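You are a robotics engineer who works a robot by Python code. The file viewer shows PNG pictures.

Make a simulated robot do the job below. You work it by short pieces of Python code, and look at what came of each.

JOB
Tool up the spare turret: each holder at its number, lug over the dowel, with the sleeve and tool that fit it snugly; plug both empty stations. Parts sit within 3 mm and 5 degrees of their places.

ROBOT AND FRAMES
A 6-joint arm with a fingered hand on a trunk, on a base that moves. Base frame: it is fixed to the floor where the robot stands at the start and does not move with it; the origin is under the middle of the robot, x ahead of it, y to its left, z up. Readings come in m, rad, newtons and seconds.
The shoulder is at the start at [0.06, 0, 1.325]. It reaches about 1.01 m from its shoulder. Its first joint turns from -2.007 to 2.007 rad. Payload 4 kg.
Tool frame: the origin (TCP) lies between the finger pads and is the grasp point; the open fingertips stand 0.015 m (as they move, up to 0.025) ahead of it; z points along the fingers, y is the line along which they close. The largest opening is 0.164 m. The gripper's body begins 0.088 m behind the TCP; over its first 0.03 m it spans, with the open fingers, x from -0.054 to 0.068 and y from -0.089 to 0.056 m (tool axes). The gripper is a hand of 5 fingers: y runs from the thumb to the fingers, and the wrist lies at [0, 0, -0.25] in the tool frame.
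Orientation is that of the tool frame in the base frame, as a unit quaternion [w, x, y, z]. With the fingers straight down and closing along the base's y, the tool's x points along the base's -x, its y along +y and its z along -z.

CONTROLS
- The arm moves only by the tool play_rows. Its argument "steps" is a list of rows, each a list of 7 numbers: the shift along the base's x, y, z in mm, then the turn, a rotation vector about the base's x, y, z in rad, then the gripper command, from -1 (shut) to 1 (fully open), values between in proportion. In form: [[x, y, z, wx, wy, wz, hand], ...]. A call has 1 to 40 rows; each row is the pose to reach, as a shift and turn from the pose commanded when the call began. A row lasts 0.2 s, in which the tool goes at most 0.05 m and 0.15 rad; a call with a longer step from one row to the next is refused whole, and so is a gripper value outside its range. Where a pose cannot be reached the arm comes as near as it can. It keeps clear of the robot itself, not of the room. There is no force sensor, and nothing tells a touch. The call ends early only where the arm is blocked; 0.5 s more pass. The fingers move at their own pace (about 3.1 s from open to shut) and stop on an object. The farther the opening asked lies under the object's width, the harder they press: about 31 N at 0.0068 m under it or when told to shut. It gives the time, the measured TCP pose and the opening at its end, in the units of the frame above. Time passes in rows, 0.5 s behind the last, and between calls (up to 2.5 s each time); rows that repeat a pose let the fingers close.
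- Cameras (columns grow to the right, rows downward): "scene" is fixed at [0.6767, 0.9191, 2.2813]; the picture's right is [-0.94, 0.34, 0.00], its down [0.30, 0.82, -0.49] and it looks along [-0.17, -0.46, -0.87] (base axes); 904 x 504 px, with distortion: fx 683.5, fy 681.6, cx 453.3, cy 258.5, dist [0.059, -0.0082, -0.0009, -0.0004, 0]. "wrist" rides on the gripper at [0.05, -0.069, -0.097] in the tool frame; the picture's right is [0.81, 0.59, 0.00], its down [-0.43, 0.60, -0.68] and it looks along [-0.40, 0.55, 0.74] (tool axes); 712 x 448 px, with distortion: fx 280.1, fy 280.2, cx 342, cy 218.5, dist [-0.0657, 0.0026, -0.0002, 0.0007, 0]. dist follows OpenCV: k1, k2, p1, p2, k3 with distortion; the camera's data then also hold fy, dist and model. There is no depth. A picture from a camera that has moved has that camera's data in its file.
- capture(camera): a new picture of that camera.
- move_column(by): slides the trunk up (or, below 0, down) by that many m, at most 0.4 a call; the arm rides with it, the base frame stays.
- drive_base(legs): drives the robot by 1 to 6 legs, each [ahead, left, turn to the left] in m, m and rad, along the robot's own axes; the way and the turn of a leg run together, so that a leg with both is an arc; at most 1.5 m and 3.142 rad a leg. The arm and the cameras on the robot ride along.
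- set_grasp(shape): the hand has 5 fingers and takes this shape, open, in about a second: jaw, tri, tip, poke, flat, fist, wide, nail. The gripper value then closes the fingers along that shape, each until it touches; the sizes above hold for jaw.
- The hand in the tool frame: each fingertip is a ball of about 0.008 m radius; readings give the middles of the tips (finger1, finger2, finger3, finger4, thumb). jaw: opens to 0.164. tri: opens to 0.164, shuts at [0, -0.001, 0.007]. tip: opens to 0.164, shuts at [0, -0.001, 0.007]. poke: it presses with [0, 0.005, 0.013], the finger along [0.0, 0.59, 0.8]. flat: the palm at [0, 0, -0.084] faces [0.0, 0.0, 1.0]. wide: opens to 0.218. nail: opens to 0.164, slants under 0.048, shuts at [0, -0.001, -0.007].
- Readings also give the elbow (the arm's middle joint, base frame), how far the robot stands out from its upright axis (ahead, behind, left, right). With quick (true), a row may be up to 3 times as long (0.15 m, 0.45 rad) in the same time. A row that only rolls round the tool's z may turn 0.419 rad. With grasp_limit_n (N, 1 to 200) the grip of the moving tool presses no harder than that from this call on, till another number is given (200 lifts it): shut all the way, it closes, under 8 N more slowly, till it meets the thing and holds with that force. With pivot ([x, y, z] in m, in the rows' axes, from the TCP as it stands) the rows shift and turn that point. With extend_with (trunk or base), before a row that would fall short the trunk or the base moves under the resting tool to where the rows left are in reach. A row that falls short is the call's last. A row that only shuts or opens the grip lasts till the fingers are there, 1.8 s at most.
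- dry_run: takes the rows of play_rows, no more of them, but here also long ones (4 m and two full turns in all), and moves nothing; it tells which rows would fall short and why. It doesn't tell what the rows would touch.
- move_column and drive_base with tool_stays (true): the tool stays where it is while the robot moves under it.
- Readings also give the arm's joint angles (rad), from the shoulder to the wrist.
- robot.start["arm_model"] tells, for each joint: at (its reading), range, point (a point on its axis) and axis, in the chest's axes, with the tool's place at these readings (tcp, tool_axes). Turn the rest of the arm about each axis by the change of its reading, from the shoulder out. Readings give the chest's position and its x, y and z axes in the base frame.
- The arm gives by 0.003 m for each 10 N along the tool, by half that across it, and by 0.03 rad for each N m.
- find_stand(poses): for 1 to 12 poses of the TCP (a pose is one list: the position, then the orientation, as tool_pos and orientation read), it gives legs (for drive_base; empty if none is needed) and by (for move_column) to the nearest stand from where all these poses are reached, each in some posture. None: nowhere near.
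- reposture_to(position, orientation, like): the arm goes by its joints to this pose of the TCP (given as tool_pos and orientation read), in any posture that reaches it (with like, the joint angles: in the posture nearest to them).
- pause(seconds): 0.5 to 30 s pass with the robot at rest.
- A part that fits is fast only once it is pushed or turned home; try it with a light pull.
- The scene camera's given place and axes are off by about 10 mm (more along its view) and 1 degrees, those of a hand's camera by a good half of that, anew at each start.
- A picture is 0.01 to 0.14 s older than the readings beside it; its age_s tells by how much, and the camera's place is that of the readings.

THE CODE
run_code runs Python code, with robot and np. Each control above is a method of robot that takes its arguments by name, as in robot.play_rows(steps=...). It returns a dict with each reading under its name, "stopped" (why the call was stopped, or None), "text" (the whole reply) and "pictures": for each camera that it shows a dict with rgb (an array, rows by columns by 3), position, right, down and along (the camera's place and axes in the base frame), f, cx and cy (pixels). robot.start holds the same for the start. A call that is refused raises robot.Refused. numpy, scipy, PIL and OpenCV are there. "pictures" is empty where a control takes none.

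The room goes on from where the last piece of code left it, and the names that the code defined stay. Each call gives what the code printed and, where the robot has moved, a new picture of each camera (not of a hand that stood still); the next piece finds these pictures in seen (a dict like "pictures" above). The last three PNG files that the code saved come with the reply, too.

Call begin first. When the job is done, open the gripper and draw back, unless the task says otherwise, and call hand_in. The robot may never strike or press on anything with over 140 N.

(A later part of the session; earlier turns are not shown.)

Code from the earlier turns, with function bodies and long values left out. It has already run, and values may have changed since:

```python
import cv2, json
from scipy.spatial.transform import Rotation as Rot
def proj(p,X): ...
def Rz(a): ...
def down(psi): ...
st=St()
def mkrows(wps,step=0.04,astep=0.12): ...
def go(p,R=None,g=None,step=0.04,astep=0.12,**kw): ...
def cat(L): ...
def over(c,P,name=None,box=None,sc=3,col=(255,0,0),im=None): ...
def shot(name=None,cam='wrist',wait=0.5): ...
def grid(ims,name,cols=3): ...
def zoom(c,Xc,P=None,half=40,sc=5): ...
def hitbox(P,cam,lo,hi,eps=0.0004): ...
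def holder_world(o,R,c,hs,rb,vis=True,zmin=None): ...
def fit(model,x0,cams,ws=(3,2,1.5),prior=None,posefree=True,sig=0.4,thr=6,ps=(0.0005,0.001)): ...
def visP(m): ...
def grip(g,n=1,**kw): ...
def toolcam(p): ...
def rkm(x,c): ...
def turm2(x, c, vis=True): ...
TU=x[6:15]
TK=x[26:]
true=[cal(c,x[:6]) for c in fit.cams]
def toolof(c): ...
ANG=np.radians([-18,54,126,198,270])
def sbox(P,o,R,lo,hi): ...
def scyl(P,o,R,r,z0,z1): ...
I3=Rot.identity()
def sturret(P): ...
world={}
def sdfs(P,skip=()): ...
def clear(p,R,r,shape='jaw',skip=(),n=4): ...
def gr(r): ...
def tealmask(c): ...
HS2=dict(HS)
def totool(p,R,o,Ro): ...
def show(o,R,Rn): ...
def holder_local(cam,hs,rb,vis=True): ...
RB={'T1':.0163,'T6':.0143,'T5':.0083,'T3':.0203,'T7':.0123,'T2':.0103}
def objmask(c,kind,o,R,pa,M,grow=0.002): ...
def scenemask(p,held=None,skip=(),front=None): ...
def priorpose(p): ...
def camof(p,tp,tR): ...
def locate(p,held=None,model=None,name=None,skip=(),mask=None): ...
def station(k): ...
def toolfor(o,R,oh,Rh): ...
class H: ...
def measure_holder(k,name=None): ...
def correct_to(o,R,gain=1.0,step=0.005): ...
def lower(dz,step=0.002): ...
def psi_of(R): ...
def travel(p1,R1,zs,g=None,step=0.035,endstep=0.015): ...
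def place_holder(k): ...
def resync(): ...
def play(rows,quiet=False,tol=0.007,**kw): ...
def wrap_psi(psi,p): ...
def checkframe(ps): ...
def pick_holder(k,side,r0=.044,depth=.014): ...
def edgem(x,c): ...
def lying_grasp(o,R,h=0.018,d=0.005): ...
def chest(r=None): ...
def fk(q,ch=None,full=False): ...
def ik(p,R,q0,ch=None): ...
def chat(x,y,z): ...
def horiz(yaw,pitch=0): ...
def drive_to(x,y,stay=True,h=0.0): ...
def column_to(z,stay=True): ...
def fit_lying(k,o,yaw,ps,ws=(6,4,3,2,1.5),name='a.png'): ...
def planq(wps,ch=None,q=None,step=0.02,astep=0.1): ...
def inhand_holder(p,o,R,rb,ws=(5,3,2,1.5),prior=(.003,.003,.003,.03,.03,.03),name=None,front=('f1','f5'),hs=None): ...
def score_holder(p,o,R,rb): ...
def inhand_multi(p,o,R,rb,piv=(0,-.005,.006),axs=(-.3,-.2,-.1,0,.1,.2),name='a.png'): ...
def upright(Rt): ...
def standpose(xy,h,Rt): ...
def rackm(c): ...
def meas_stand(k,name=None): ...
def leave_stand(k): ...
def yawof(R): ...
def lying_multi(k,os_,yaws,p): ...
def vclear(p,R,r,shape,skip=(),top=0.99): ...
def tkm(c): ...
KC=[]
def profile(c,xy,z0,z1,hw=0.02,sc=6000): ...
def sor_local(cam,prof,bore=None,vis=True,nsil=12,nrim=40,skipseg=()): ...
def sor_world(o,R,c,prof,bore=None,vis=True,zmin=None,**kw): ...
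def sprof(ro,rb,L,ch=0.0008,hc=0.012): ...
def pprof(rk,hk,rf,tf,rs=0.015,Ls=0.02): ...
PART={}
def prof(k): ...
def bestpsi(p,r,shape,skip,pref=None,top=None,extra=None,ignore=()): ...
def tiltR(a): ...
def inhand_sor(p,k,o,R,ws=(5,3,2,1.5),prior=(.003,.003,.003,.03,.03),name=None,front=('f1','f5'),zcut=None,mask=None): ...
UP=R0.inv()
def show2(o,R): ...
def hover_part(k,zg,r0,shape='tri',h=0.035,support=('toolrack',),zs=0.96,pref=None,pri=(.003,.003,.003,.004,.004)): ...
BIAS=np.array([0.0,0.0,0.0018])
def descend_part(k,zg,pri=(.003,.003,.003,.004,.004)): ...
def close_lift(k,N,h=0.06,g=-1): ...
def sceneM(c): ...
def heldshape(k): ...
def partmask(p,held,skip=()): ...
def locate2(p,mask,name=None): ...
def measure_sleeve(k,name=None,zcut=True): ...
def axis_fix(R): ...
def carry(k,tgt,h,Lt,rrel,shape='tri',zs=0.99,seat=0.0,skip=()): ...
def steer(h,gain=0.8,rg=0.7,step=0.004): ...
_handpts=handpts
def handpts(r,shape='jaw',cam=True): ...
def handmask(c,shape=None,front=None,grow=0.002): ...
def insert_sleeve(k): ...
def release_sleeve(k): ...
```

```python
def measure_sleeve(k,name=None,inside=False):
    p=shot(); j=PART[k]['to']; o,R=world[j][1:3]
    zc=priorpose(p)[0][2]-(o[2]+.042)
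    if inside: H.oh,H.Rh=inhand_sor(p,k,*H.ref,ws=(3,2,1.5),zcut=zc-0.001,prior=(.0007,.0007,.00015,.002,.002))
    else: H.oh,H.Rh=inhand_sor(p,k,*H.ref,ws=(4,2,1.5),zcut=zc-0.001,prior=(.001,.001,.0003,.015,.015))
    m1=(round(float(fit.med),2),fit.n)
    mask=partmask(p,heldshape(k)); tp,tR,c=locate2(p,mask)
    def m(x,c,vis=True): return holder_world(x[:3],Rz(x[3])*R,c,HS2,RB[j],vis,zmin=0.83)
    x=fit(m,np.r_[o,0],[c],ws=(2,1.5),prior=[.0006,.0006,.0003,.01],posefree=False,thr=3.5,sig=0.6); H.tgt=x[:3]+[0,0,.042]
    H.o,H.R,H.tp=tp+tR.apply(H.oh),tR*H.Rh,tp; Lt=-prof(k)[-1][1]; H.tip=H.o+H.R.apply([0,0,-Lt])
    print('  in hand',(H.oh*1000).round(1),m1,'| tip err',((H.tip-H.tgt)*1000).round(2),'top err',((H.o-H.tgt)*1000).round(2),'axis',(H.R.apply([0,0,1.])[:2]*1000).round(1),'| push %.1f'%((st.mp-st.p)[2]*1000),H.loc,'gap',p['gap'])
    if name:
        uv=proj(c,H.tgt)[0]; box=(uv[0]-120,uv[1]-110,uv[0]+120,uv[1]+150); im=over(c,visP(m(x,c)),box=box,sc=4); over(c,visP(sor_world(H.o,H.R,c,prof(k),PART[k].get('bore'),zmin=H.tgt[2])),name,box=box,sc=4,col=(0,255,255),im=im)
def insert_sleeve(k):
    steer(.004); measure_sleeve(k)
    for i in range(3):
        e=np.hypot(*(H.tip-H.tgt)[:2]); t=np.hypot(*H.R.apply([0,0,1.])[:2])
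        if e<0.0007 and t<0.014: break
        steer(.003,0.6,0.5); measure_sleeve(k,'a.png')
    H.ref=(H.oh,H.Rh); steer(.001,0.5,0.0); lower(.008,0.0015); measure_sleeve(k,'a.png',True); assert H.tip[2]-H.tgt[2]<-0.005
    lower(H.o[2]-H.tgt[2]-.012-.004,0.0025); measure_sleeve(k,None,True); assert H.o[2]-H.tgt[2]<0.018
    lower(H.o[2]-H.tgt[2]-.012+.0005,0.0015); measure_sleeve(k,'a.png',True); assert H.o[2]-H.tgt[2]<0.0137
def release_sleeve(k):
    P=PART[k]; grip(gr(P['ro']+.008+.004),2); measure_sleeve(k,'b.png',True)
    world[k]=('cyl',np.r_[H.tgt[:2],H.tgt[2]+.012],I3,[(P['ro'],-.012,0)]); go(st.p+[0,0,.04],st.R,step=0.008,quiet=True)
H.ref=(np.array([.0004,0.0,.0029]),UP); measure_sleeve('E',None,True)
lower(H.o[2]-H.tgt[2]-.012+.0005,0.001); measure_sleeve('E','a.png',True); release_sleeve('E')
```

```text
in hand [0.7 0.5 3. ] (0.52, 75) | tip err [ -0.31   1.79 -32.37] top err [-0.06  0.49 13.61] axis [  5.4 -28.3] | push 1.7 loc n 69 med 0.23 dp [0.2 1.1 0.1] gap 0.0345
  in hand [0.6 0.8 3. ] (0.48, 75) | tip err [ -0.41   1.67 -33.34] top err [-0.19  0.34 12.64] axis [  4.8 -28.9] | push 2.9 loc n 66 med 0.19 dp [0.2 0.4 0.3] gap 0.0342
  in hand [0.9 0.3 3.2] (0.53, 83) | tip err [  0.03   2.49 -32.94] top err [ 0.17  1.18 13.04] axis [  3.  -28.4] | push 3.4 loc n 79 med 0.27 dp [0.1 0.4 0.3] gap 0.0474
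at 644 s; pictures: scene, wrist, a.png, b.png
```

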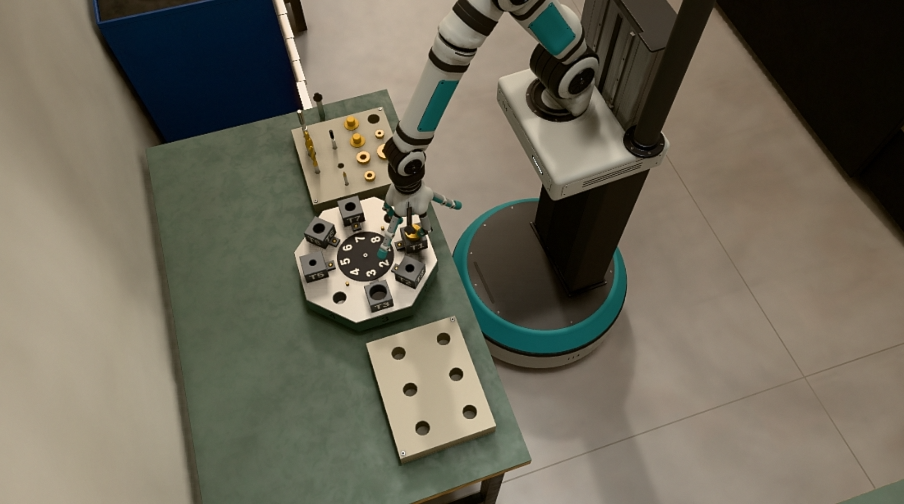

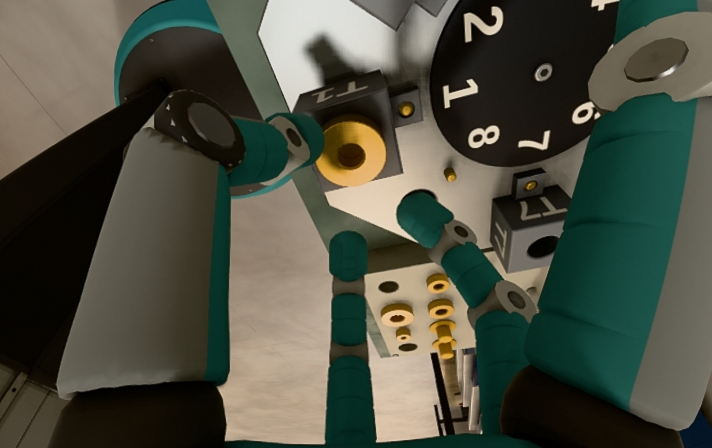

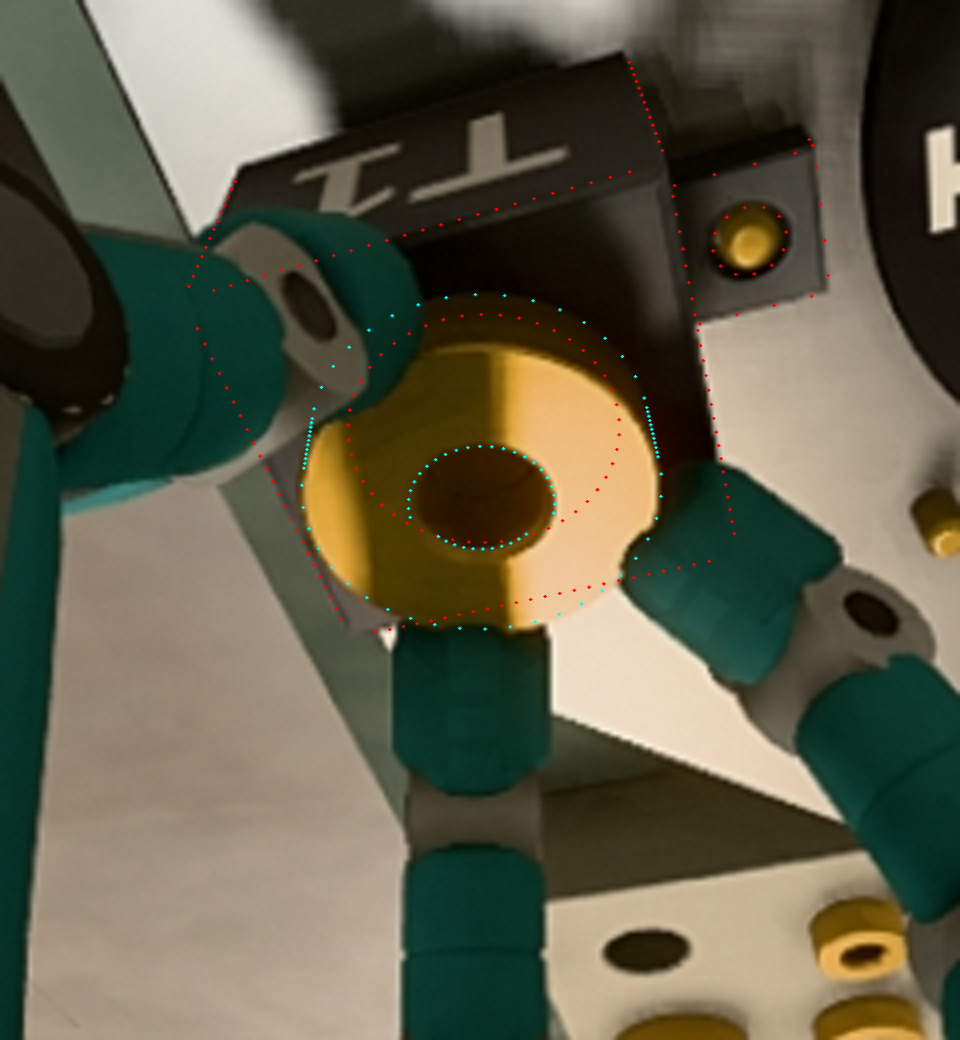

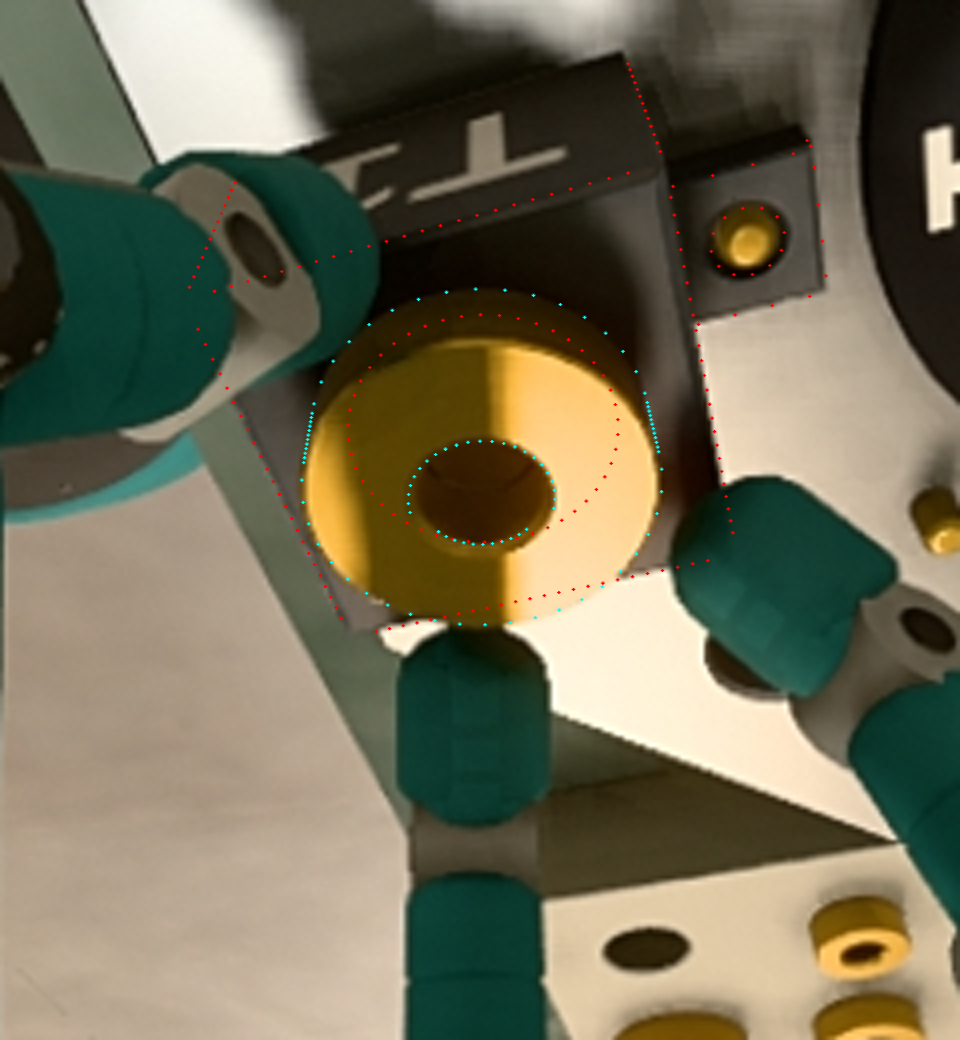

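```python
for k in 'FABCD':
    o=world[k][1]; pg=o+[0,0,-.004+.007]; r0=PART[k]['ro']+.008+.004
    print(k,[(sh,)+bestpsi(pg,r0,sh,(k,),ignore=('toolrack',) if k!='F' else ()) for sh in('tri','jaw')])
PART['F']['L']=0.035; world['F'][1][2]=0.800
hover_part('F',0.0045,PART['F']['ro']+.008+.005,support=(),pri=(.004,.004,.005,.004,.004))
```

```text
F [('tri', np.float64(-1.9947670499963108), (-0.1, 'toolrack', 'f2t')), ('jaw', np.float64(-1.9947670499963108), (-0.1, 'toolrack', 'f2t'))]
A [('tri', np.float64(-3.1070041046376913), (13.9, 'C', 'f1s')), ('jaw', np.float64(-1.70700410463769), (9.2, 'B', 'f2'))]
B [('tri', np.float64(-4.745518789701842), (8.2, 'A', 'f3')), ('jaw', np.float64(-0.9455187897018393), (7.3, 'A', 'f1'))]
C [('tri', np.float64(-3.3207857338094358), (8.3, 'cdrill', 'f1s')), ('jaw', np.float64(-1.8207857338094344), (12.5, 'B', 'f4'))]
D [('tri', np.float64(-1.427577472800682), (13.3, 'P1', 'f3')), ('jaw', np.float64(-1.327577472800682), (9.9, 'A', 'f1'))]
F psi -3.39 (-3.6, 'toolrack', 'f2t')
Traceback (most recent call last):
  File "code76", line 6, in <module>
    hover_part('F',0.0045,PART['F']['ro']+.008+.005,support=(),pri=(.004,.004,.005,.004,.004))
    ~~~~~~~~~~^^^^^^^^^^^^^^^^^^^^^^^^^^^^^^^^^^^^^^^^^^^^^^^^^^^^^^^^^^^^^^^^^^^^^^^^^^^^^^^^
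  File "code71", line 39, in hover_part
    psi,v=bestpsi(pg,r0,shape,(k,),ignore=support,pref=pref); Rg=down(psi); print(k,'psi',round(psi,2),v); assert v[0]>2.5
                                                                                                                  ^^^^^^^^
AssertionError
at 644 s; pictures: none, as the robot has not moved
```

```python
o=world['F'][1]; ps=[]
for psi in(-2.6,-0.9):
    travel(np.r_[o[:2],0.85],down(psi),0.94 if not ps else 0.87,gr(.05)); ps.append(shot()); print(st.last['joint angles'])
cams=[]
for p in ps:
    mk=handmask(p)|tealmask(p); tp,tR=locate(p,model=tkm,mask=mk); c=camof(p,tp,tR); c['mask']=mk; cams.append(c)
def m(x,c,vis=True): return sor_world(x[:3],I3,c,sprof(x[3],x[5],x[6]),(x[4],0.001),vis)
x=fit(m,np.r_[o[:2],.802,.0164,.0051,.0124,.038],cams,posefree=False,prior=[.01]*5+[.001,.005],thr=4,ws=(5,3,2,1.5)); print(x[:3],x[3:6]*2000,x[6],fit.med)
grid([zoom(c,x[:3]-[0,0,.015],visP(m(x,c)),65,6) for c in cams],'a.png',2)
```

```text
[0.436, 0.541, 0.0, 2.351, 0.023, 0.255, 0.572]
[0.429, 0.539, 0.0, 2.351, -0.009, 0.26, -1.086]
  located: vs prior [0.38 0.1  0.6 ] vs cmd [ 0.57 -0.01  2.32] rot vs cmd [6.6 1.3 0.7] n 81 med 0.19
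  located: vs prior [ 0.65 -0.12  0.96] vs cmd [ 0.56 -0.05  2.48] rot vs cmd [ 1.1  7.  -2.6] n 83 med 0.2
[ 0.3806 -0.1476  0.8041] [32.6301 10.5589 23.6835] 0.03691263332287174 0.3934995405320909
at 654 s; pictures: scene, wrist, a.png
```

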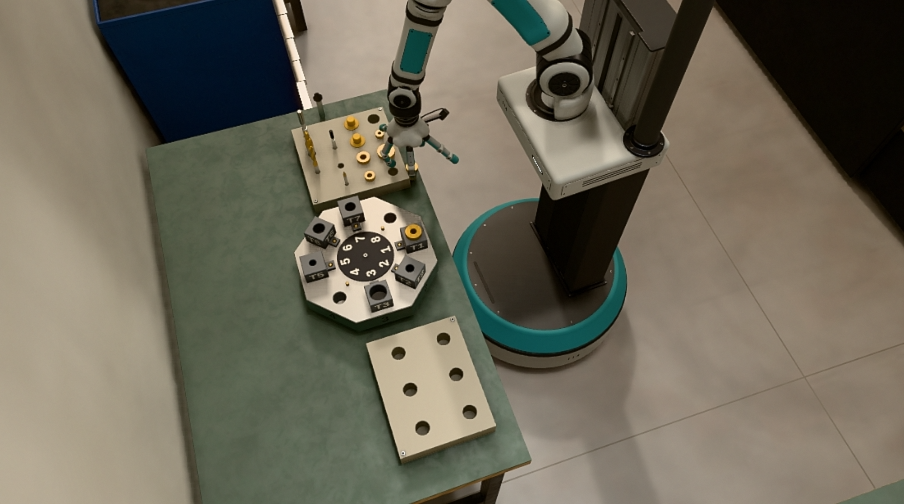

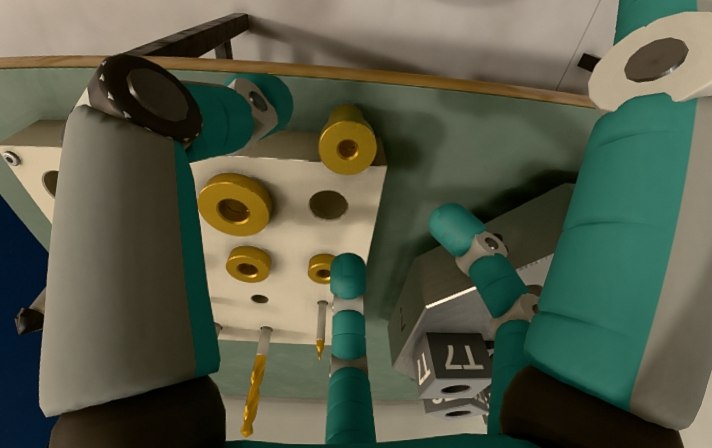

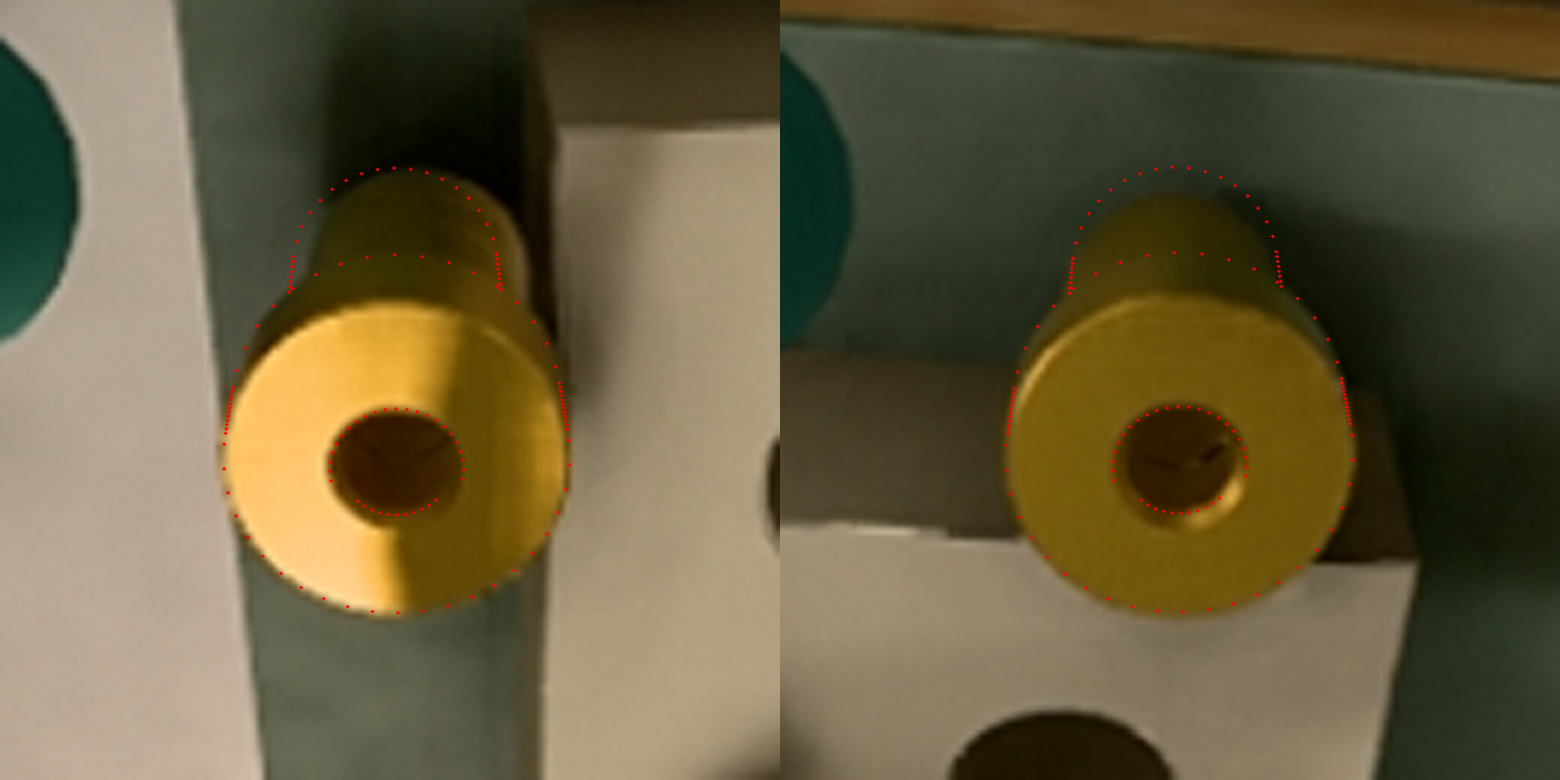

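```python
def m(x,c,vis=True): return sor_world(x[:3],tiltR(x[7:9]),c,sprof(x[3],x[5],x[6]),(x[4],0.001),vis)
allc=cams+[KC[0],KC[2]]+[true[i] for i in(18,19,22,23)]
x=fit(m,np.r_[x[:3],.0164,.0051,.0124,.038,0,-0.08],allc,posefree=False,prior=[.01]*5+[.001,.005,.1,.1],thr=4,ws=(5,3,2,1.5)); print(x[:3],x[3:6]*2000,x[6:],fit.med)
grid([zoom(c,x[:3]-[0,0,.015],visP(m(x,c)),50,4.5) for c in allc],'a.png',4)
print('rack side x at F',TK[0]-TK[4]/np.cos(TK[3])+(x[1]-TK[1])*np.tan(-TK[3]))
```

```text
[ 0.3805 -0.1476  0.8038] [32.6617 10.3271 24.6697] [ 0.0345  0.0005 -0.0629] 0.3058961021046762
rack side x at F 0.39571472500599597
at 654 s; pictures: a.png
```

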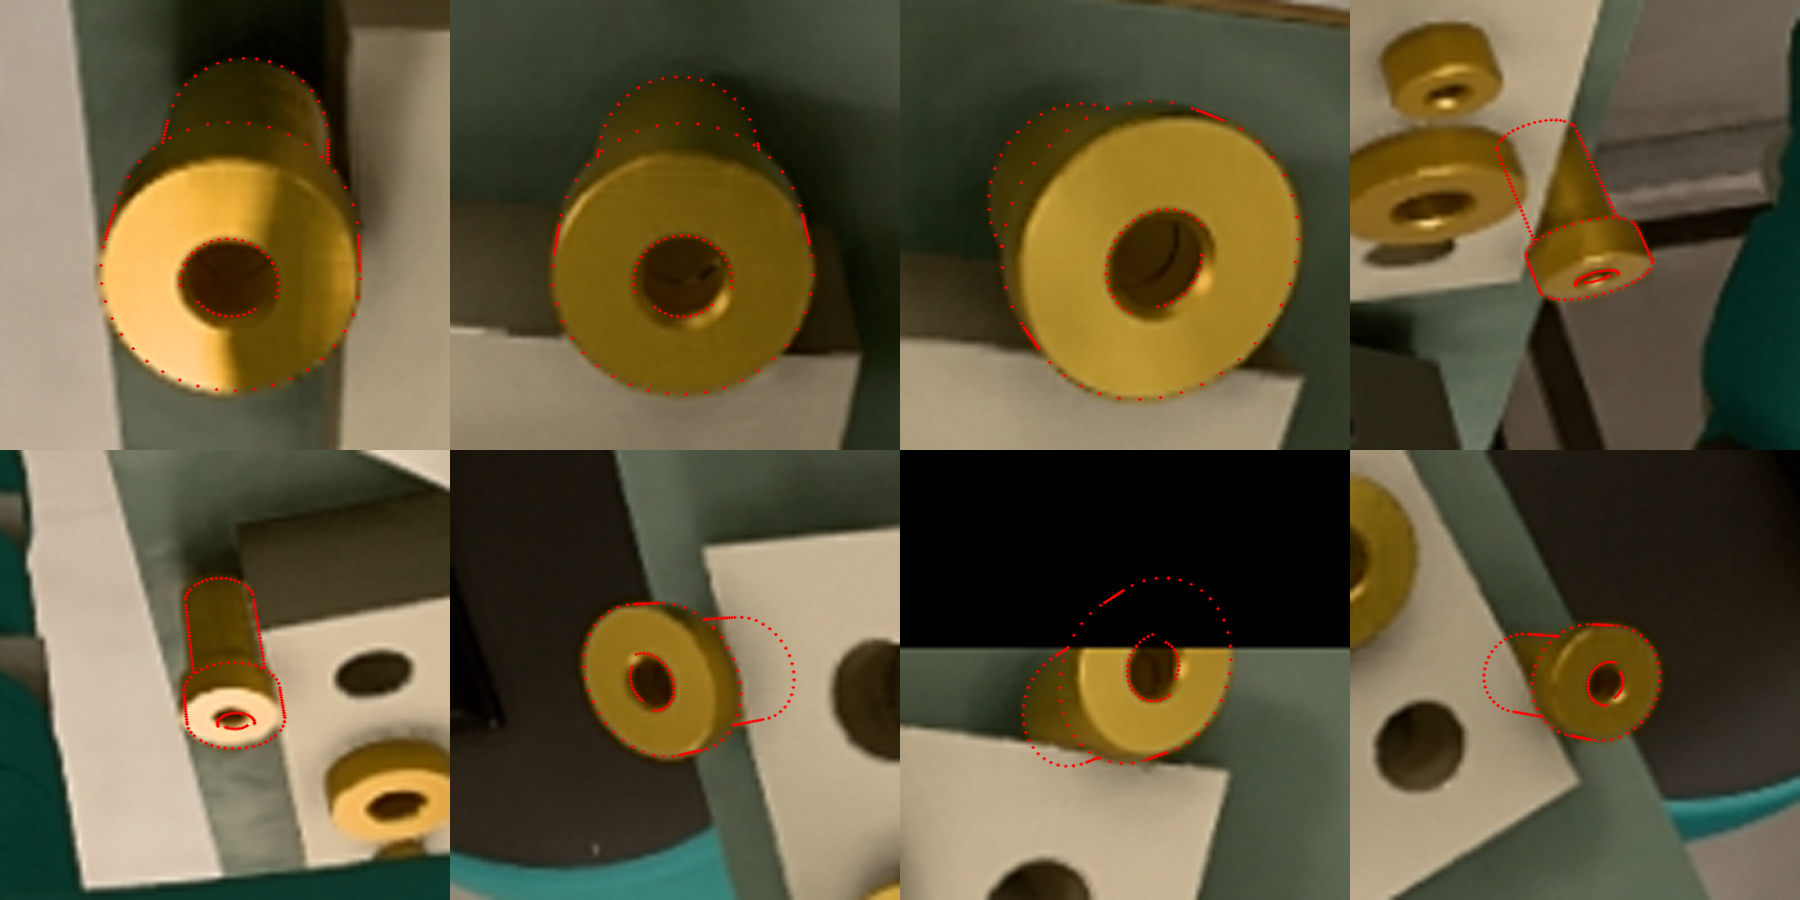

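```python
PART['F'].update(ro=.01635,rb=.0124,L=.0345,bore=(.00515,.001)); Fo,FR=x[:3].copy(),tiltR(x[7:9]); world['F']=('cyl',Fo,FR,[(.0165,-.012,0),(.0125,-.047,0)])
Rg=tiltR([0,-0.03])*down(-np.pi/2-0.04); pg=np.r_[Fo[0]+.0018,Fo[1],0.7999]-Rg.apply([0,0,.007]); r0=.0295
print(clear(pg,Rg,r0,'tri',n=5))
def meas_rack(k,o,R,name=None):
    p=shot(); mk=handmask(p)|tealmask(p); tp,tR=locate(p,model=tkm,mask=mk)
    a,b=inhand_sor(p,k,*totool(tp,tR,o,R),ws=(3,2,1.5),prior=(.002,.002,.0005,.01,.01),name=name); show2(a,b); print('   world',((tp+tR.apply(a)-o)*1000).round(2)); H.oh,H.Rh=a,b; return tp,tR
go(pg+[0,0,.03]-BIAS,Rg,gr(r0),step=0.01,quiet=True); grip(gr(r0)); tp,tR=meas_rack('F',Fo,FR)
go(st.p+pg+[0,0,.012]-tp,st.R,step=0.005,quiet=True); tp,tR=meas_rack('F',Fo,FR); print((tp-pg)*1000)
go(st.p+(pg-tp)*[.7,.7,1]+[0,0,.002],st.R,step=0.003,quiet=True); tp,tR=meas_rack('F',Fo,FR); print((tp-pg)*1000)
go(st.p+(pg-tp)*[.5,.5,1],st.R,step=0.002,quiet=True); tp,tR=meas_rack('F',Fo,FR,'a.png'); print((tp-pg)*1000,st.last['fingertips'])
```

```text
[(0.3, 'toolrack', 'f3t'), (3.4, 'F', 'f5t'), (20.3, 'A', 'f3'), (41.0, 'table', 'f5t'), (58.6, 'C', 'f3')]
  located: vs prior [0.69 0.14 0.63] vs cmd [ 1.06 -0.5   2.37] rot vs cmd [ 5.1 -0.6  3.8] n 78 med 0.22
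  in hand mm [ 0.54 -3.85 32.79] tilt mrad [-13.1  39.7] med 0.11 n 97 sd [0.08 0.13 0.24 2.32 2.02]
   world [-0.18  0.35  0.75]
  located: vs prior [0.7  0.33 0.92] vs cmd [ 0.97 -0.17  2.45] rot vs cmd [4.5 0.2 5.1] n 68 med 0.17
  in hand mm [-0.21 -2.2  14.45] tilt mrad [-14.5  43.4] med 0.11 n 103 sd [0.08 0.11 0.18 2.16 1.92]
   world [-0.27  0.27  0.63]
[-0.0856  0.3268 12.0779]
  located: vs prior [0.85 0.25 0.56] vs cmd [ 1.46 -0.3   2.35] rot vs cmd [ 5.3 -0.3  4.3] n 68 med 0.17
  in hand mm [ 0.06 -2.26  4.5 ] tilt mrad [-12.5  43. ] med 0.14 n 114 sd [0.07 0.1  0.15 2.12 1.83]
   world [-0.06  0.15  0.4 ]
[ 0.4672 -0.0241  1.8994]
  located: vs prior [ 0.82 -0.67  0.53] vs cmd [ 1.11 -0.22  3.22] rot vs cmd [ 4.7 -0.4  4.6] n 69 med 0.18
  in hand mm [ 0.34 -2.13  2.82] tilt mrad [-11.1  42.3] med 0.15 n 115 sd [0.07 0.09 0.14 2.07 1.8 ]
   world [-0.56  0.5   1.06]
[-0.1246  0.0688  0.8758] [[0.1129, -0.0366, -0.0106], [0.0182, 0.0242, 0.0073], [-0.0174, 0.0241, 0.0062], [-0.1129, -0.0369, -0.0103], [-0.0003, -0.0285, 0.0072]]
at 661 s; pictures: scene, wrist, a.png
```

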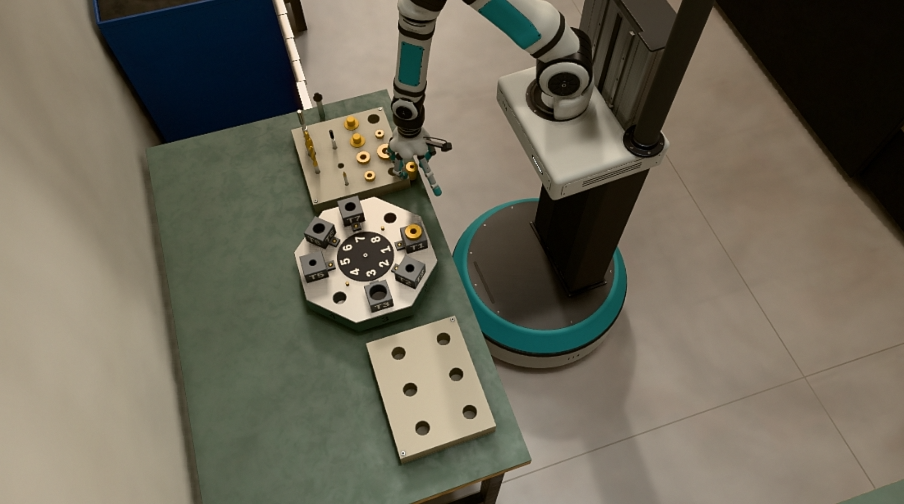

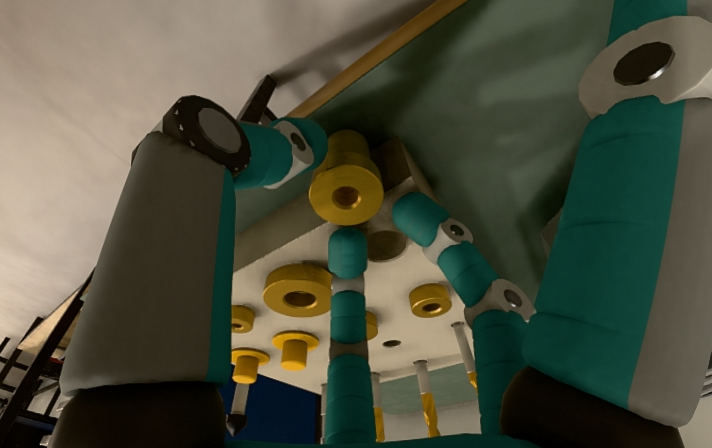

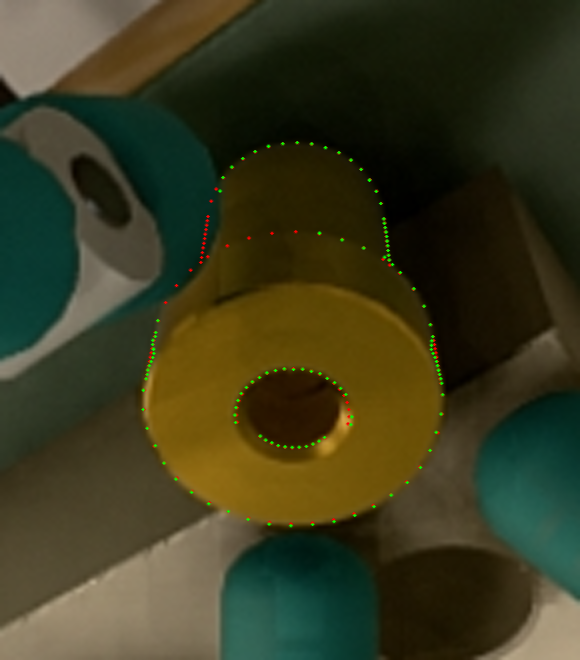

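```python
grip(-1,3,grasp_limit_n=12); p=shot(); print(p['gap'],p['tips'])
a,b=inhand_sor(p,'F',H.oh+[0,.002,0],UP,ws=(6,4,2,1.5),prior=(.003,.003,.001,.05,.05),name='a.png'); show2(a,b)
assert 0.024<p['gap']<0.032 and a[2]<0.0045
go(st.p+[0,0,.01],st.R,step=0.002,quiet=True); p=shot()
a,b=inhand_sor(p,'F',a,b,ws=(6,4,2,1.5),prior=(.003,.003,.001,.05,.05),name='b.png'); show2(a,b); print(p['gap'],p['tips']); H.oh,H.Rh=a,b
```

```text
0.0297 [[0.0956, -0.0302, 0.0016], [0.0119, 0.0156, 0.006], [-0.0112, 0.016, 0.0062], [-0.0919, -0.0296, 0.0035], [-0.0008, -0.0236, 0.0063]]
  in hand mm [ 0.08 -2.89  2.74] tilt mrad [-15.6  63.6] med 0.14 n 101 sd [0.08 0.12 0.17 2.25 1.89]
  in hand mm [-0.02 -2.8   2.97] tilt mrad [-8.1 60.7] med 0.13 n 101 sd [0.08 0.12 0.17 2.26 1.9 ]
0.0296 [[0.0897, -0.0289, 0.0044], [0.0119, 0.0156, 0.006], [-0.0112, 0.016, 0.0062], [-0.0889, -0.0291, 0.0052], [-0.0008, -0.0236, 0.0063]]
at 665 s; pictures: scene, wrist, a.png, b.png
```

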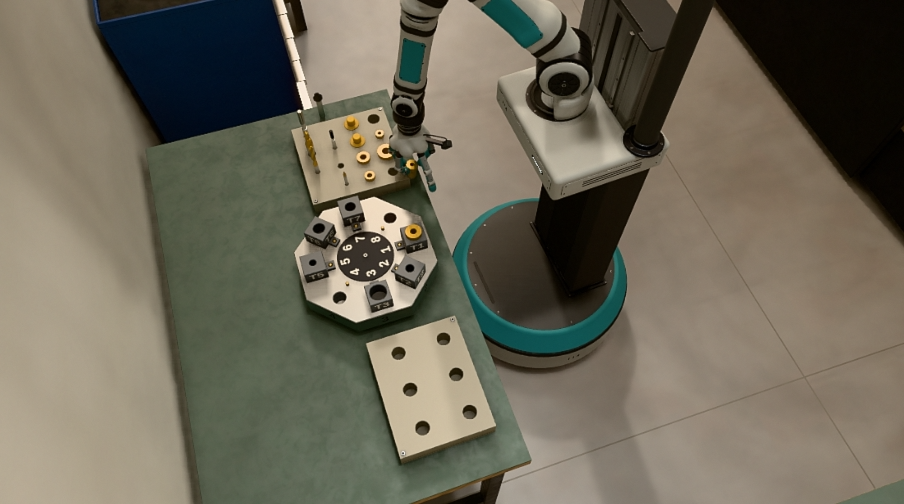

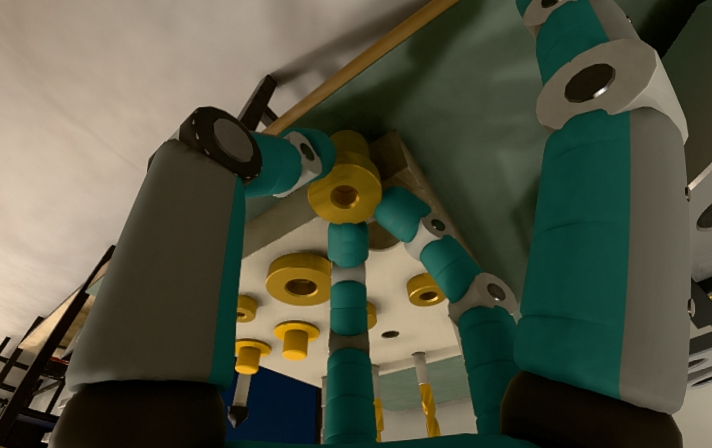

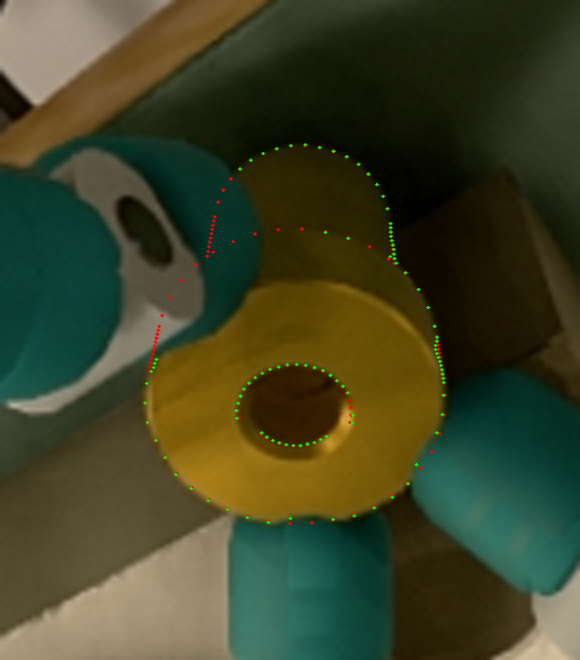

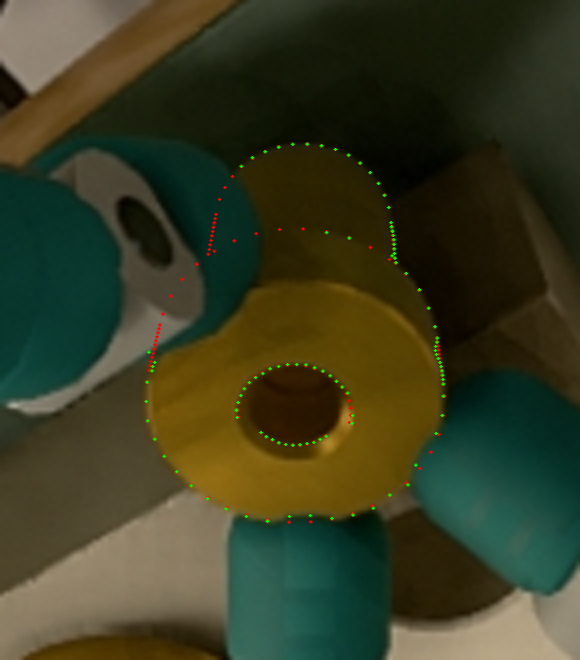

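```python
def carry(k,tgt,h,Lt,rrel,shape='tri',zs=0.99,seat=0.0,skip=()):
    pg=tgt+[0,0,seat+H.oh[2]-0.001]; psi,v=bestpsi(pg,rrel,shape,skip,pref=wrap_psi(psi_of(st.R),st.p)); print('place psi',round(psi,2),v); assert v[0]>2.5
    Rt=axis_fix(down(psi)*H.Rh)*down(psi); pt=tgt+[0,0,Lt+h]-Rt.apply(H.oh); travel(pt-BIAS,Rt,zs,step=0.025)
def put_sleeve(k,zs=0.95):
    j=PART[k]['to']; world.pop(k,None); H.ref=(H.oh,H.Rh)
    carry(k,world[j][1]+[0,0,.042],.015,.012+PART[k]['L'],PART[k]['ro']+.012,seat=.012,skip=(j,),zs=zs)
    p=shot(); H.ref=inhand_sor(p,k,H.oh,H.Rh,prior=(.002,.002,.001,.03,.03)); show2(*H.ref); assert fit.n>60 and fit.med<0.45
    measure_sleeve(k,'a.png')
go(st.p+[-0.001,0,.045],st.R,step=0.006,quiet=True)
put_sleeve('F')
```

```text
place psi -1.65 (23.2, 'T6', 'f2')
  in hand mm [-0.33 -2.3   3.01] tilt mrad [ 2.3 43.8] med 0.13 n 102 sd [0.08 0.11 0.17 2.18 1.96]
  in hand [-0.3 -2.3  3. ] (0.13, 101) | tip err [-1.22  0.8  14.33] top err [-0.33  0.02 60.81] axis [ 19.1 -16.8] | push 2.2 loc n 197 med 0.25 dp [-0.7 -0.1 -0.5] gap 0.0296
at 672 s; pictures: scene, wrist, a.png
```

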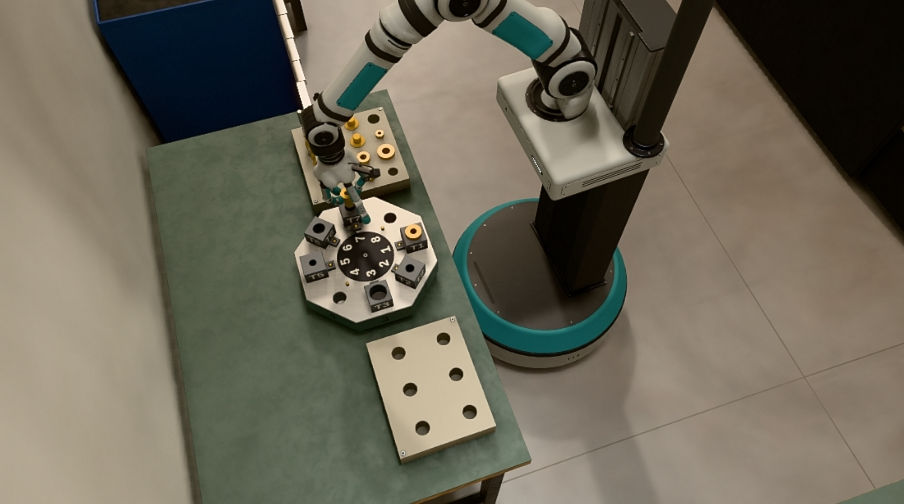

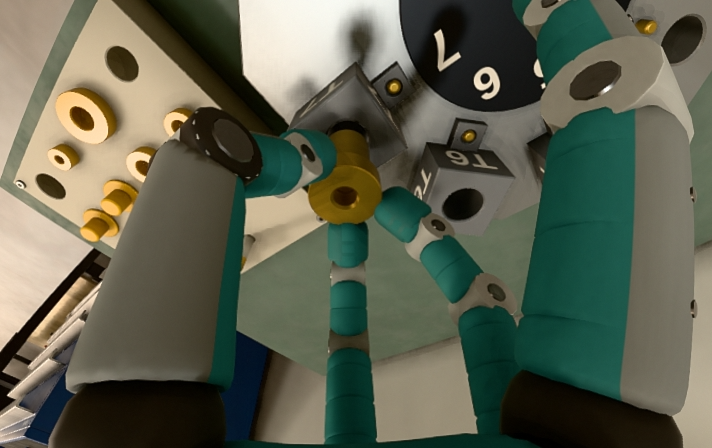

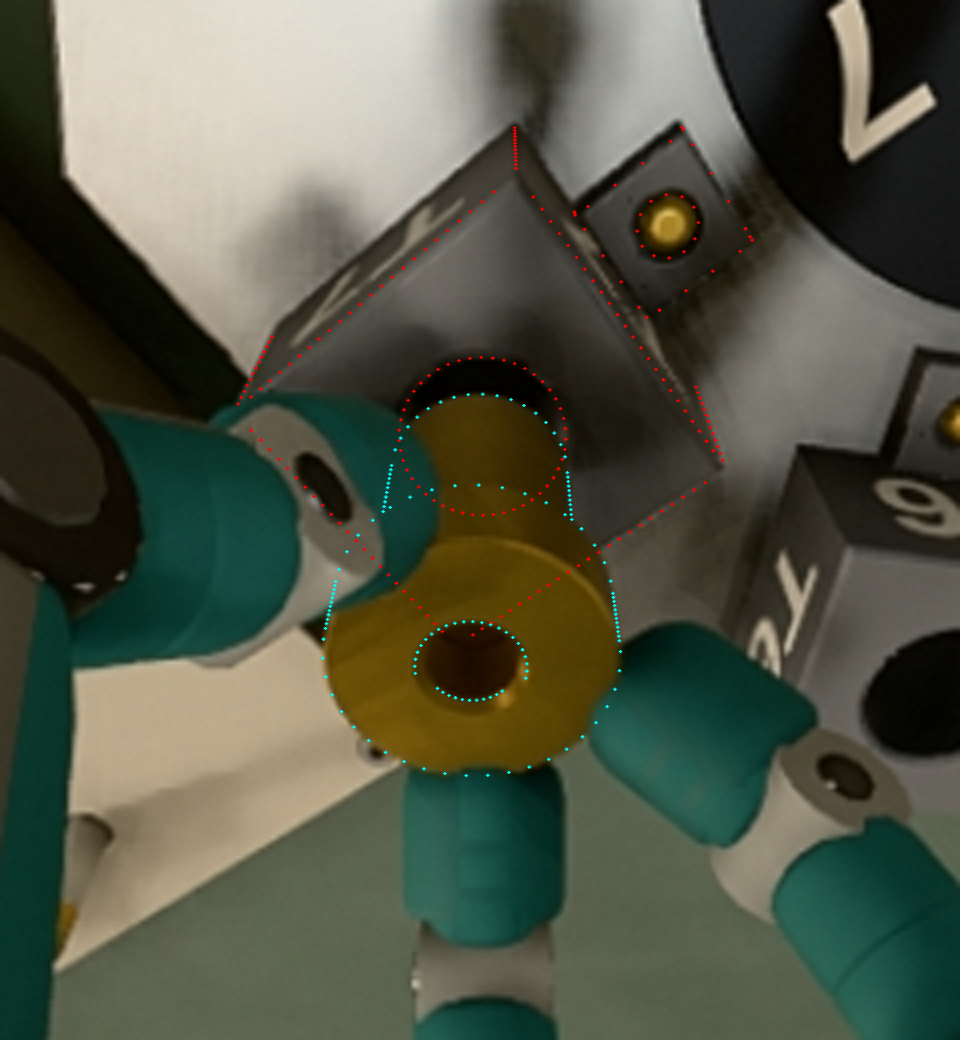

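```python
insert_sleeve('F'); release_sleeve('F')
```

```text
in hand [-0.3 -2.3  3. ] (0.14, 103) | tip err [ 1.37 -0.42  3.15] top err [ 1.78 -0.49 49.64] axis [ 8.9 -1.5] | push 1.7 loc n 190 med 0.41 dp [-0.  -0.4 -0.7] gap 0.0296
  in hand [-0.3 -2.3  3. ] (0.14, 102) | tip err [ 0.98 -0.47  3.53] top err [ 1.15 -0.37 50.03] axis [3.6 2. ] | push 3.1 loc n 187 med 0.35 dp [ 0.2 -0.6 -1.7] gap 0.0296
  in hand [-0.3 -2.3  3. ] (0.17, 97) | tip err [-0.72  0.02  3.89] top err [-0.63  0.05 50.39] axis [2.  0.6] | push 3.1 loc n 169 med 0.27 dp [-0.3 -0.5 -1.3] gap 0.0296
  in hand [-0.3 -2.3  3. ] (0.17, 101) | tip err [-1.17  0.08  2.73] top err [-1.29  0.03 49.23] axis [-2.4 -0.9] | push 2.6 loc n 168 med 0.26 dp [-0.5 -0.5 -0.9] gap 0.0296
  in hand [-0.3 -2.4  3. ] (0.2, 87) | tip err [-0.1   0.54 -6.7 ] top err [-0.11  0.62 39.8 ] axis [-0.1  1.6] | push 1.7 loc n 148 med 0.25 dp [-0.7 -0.8 -1.1] gap 0.0298
  in hand [-0.1 -2.4  3.1] (0.21, 75) | tip err [ -0.18   0.01 -31.64] top err [-0.18 -0.   14.86] axis [-0.1 -0.2] | push 2.3 loc n 100 med 0.23 dp [-0.3  0.2 -1.1] gap 0.0298
  in hand [-0.1 -2.4  3. ] (0.19, 72) | tip err [ -0.48   0.73 -33.79] top err [-0.56  0.82 12.71] axis [-1.7  1.9] | push 2.2 loc n 121 med 0.34 dp [-1.4  0.1 -0.3] gap 0.0298
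  in hand [ 0.1 -2.7  3. ] (0.2, 78) | tip err [ -0.14   0.19 -34.44] top err [-0.35  0.25 12.06] axis [-4.7  1.3] | push 2.2 loc n 99 med 0.24 dp [-1.1 -0.  -0.4] gap 0.0392
at 687 s; pictures: scene, wrist, a.png, b.png
```

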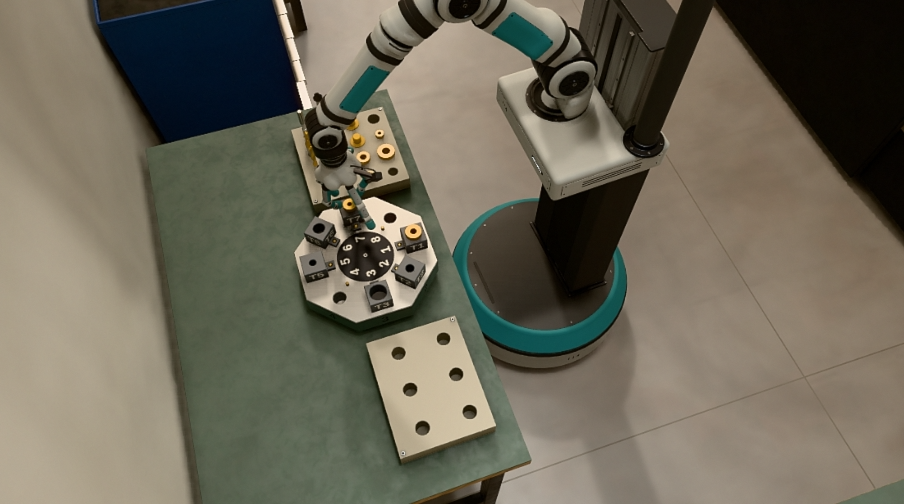

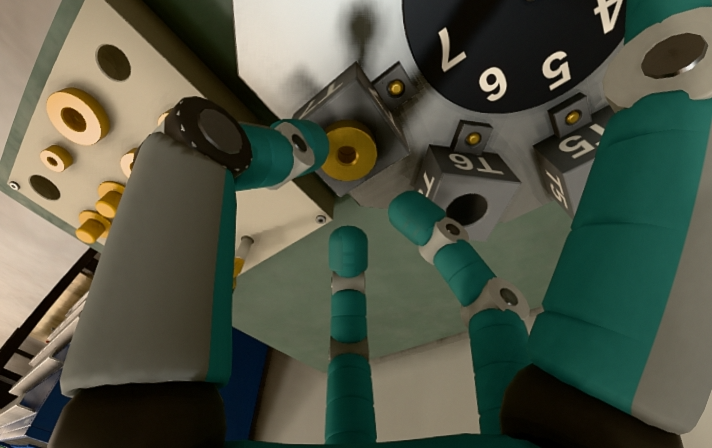

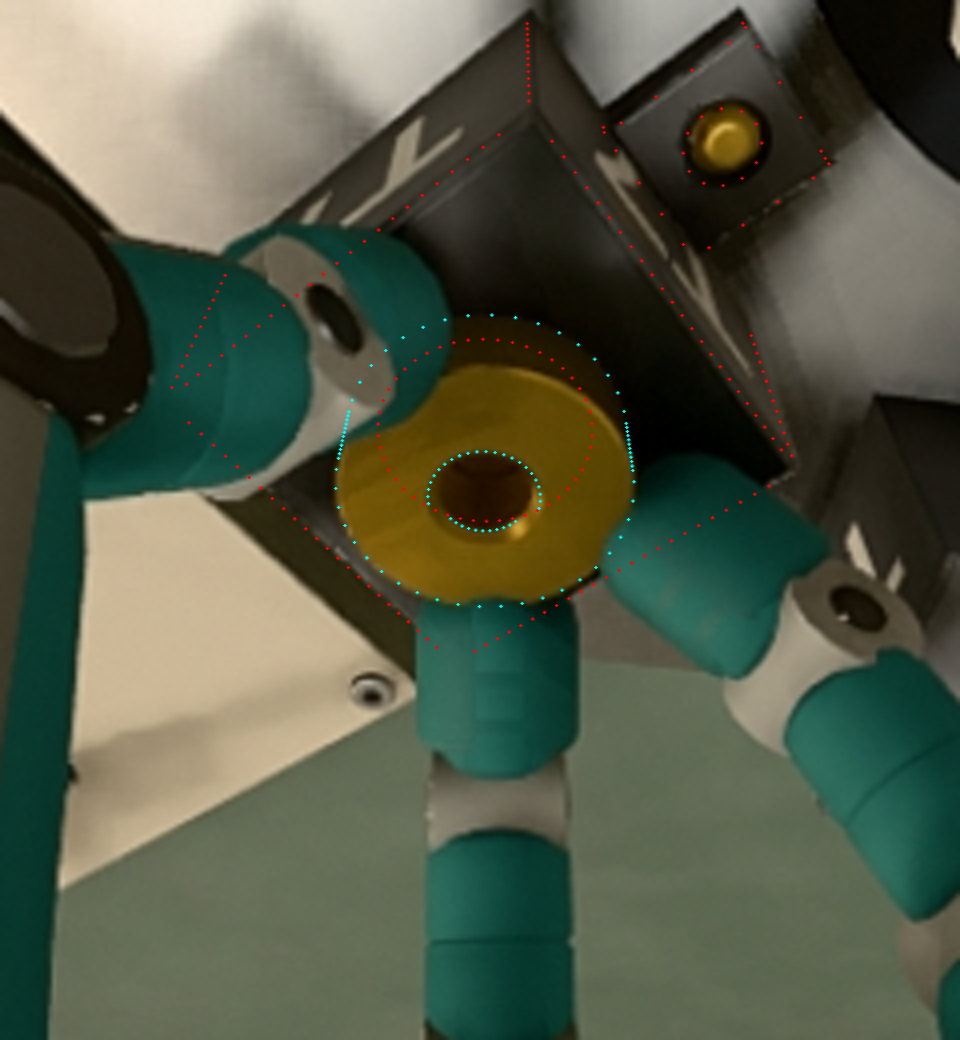

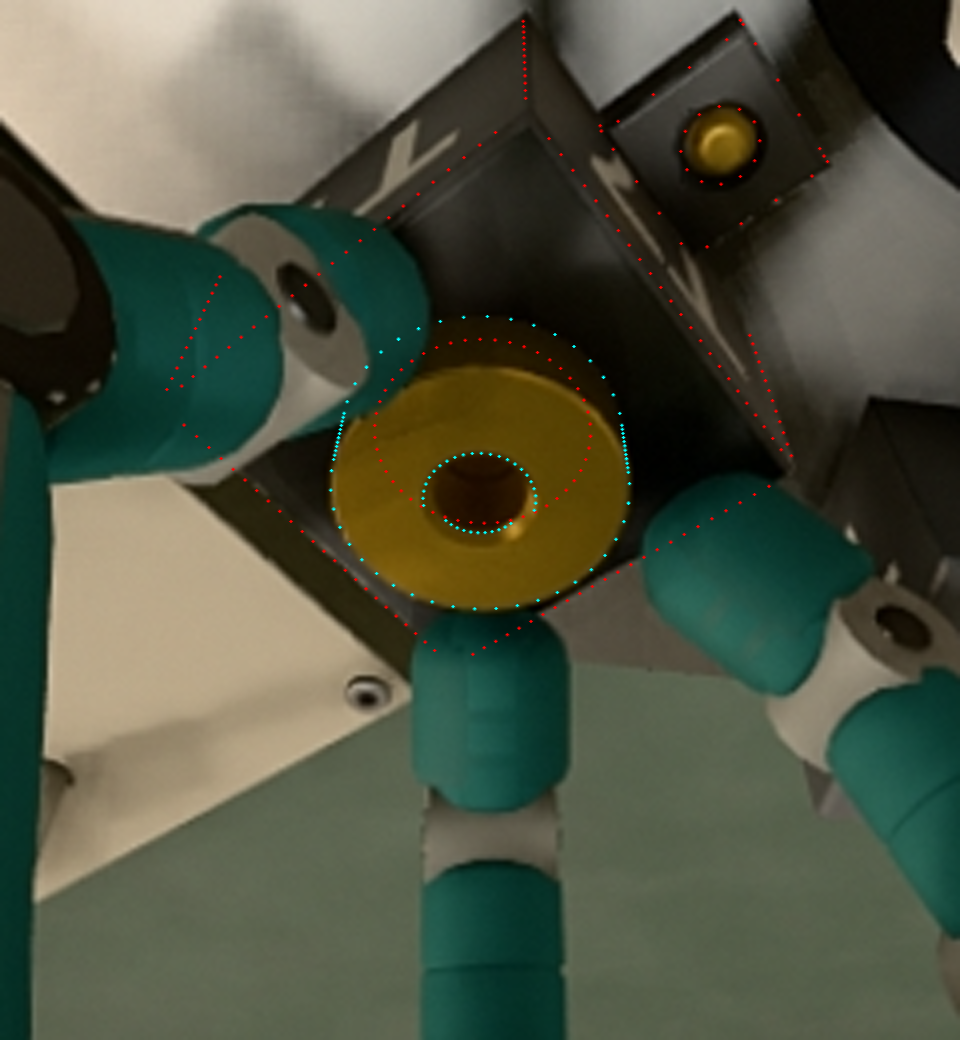

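```python
for k in 'ABCD': PART[k]['L']=.0345
BIAS=np.array([0.0003,0.0,0.0021])
def pick_rack_sleeve(k,N=12):
    hover_part(k,.0043,PART[k]['ro']+.008+.0045,zs=0.935); assert fit.n>60
    descend_part(k,.0045,pri=(.002,.002,.0008,.004,.004)); assert H.oh[2]<0.0035
    close_lift(k,N,h=0.05); assert fit.n>60 and H.oh[2]<0.0045
pick_rack_sleeve('A',15)
```

```text
A psi -3.11 (13.9, 'C', 'f1s')
  in hand mm [ 0.28  0.94 38.02] tilt mrad [-4.4  3.6] med 0.32 n 74 sd [0.07 0.11 0.23 3.54 3.57]
  in hand mm [-1.03 -0.21  5.1 ] tilt mrad [-6.5  3.8] med 0.24 n 91 sd [0.06 0.07 0.13 3.04 3.11]
  in hand mm [ 0.43 -0.3   3.16] tilt mrad [-5.   3.8] med 0.23 n 88 sd [0.06 0.07 0.12 3.01 3.07]
  gap 0.0443 [[16.7, 24.1, 6.0], [-16.9, 24.5, 5.7], [-0.1, -28.7, 6.5]]
  in hand mm [0.48 0.64 2.68] tilt mrad [-12.8   8.9] med 0.23 n 74 sd [0.07 0.09 0.16 5.06 5.48]
  in hand mm [0.81 0.83 2.96] tilt mrad [-3.9  7.9] med 0.2 n 105 sd [0.06 0.07 0.12 2.16 1.82]
  gap 0.0444 [[16.7, 24.1, 6.0], [-16.9, 24.5, 5.7], [-0.1, -28.7, 6.5]]
at 700 s; pictures: scene, wrist, a.png, b.png
```

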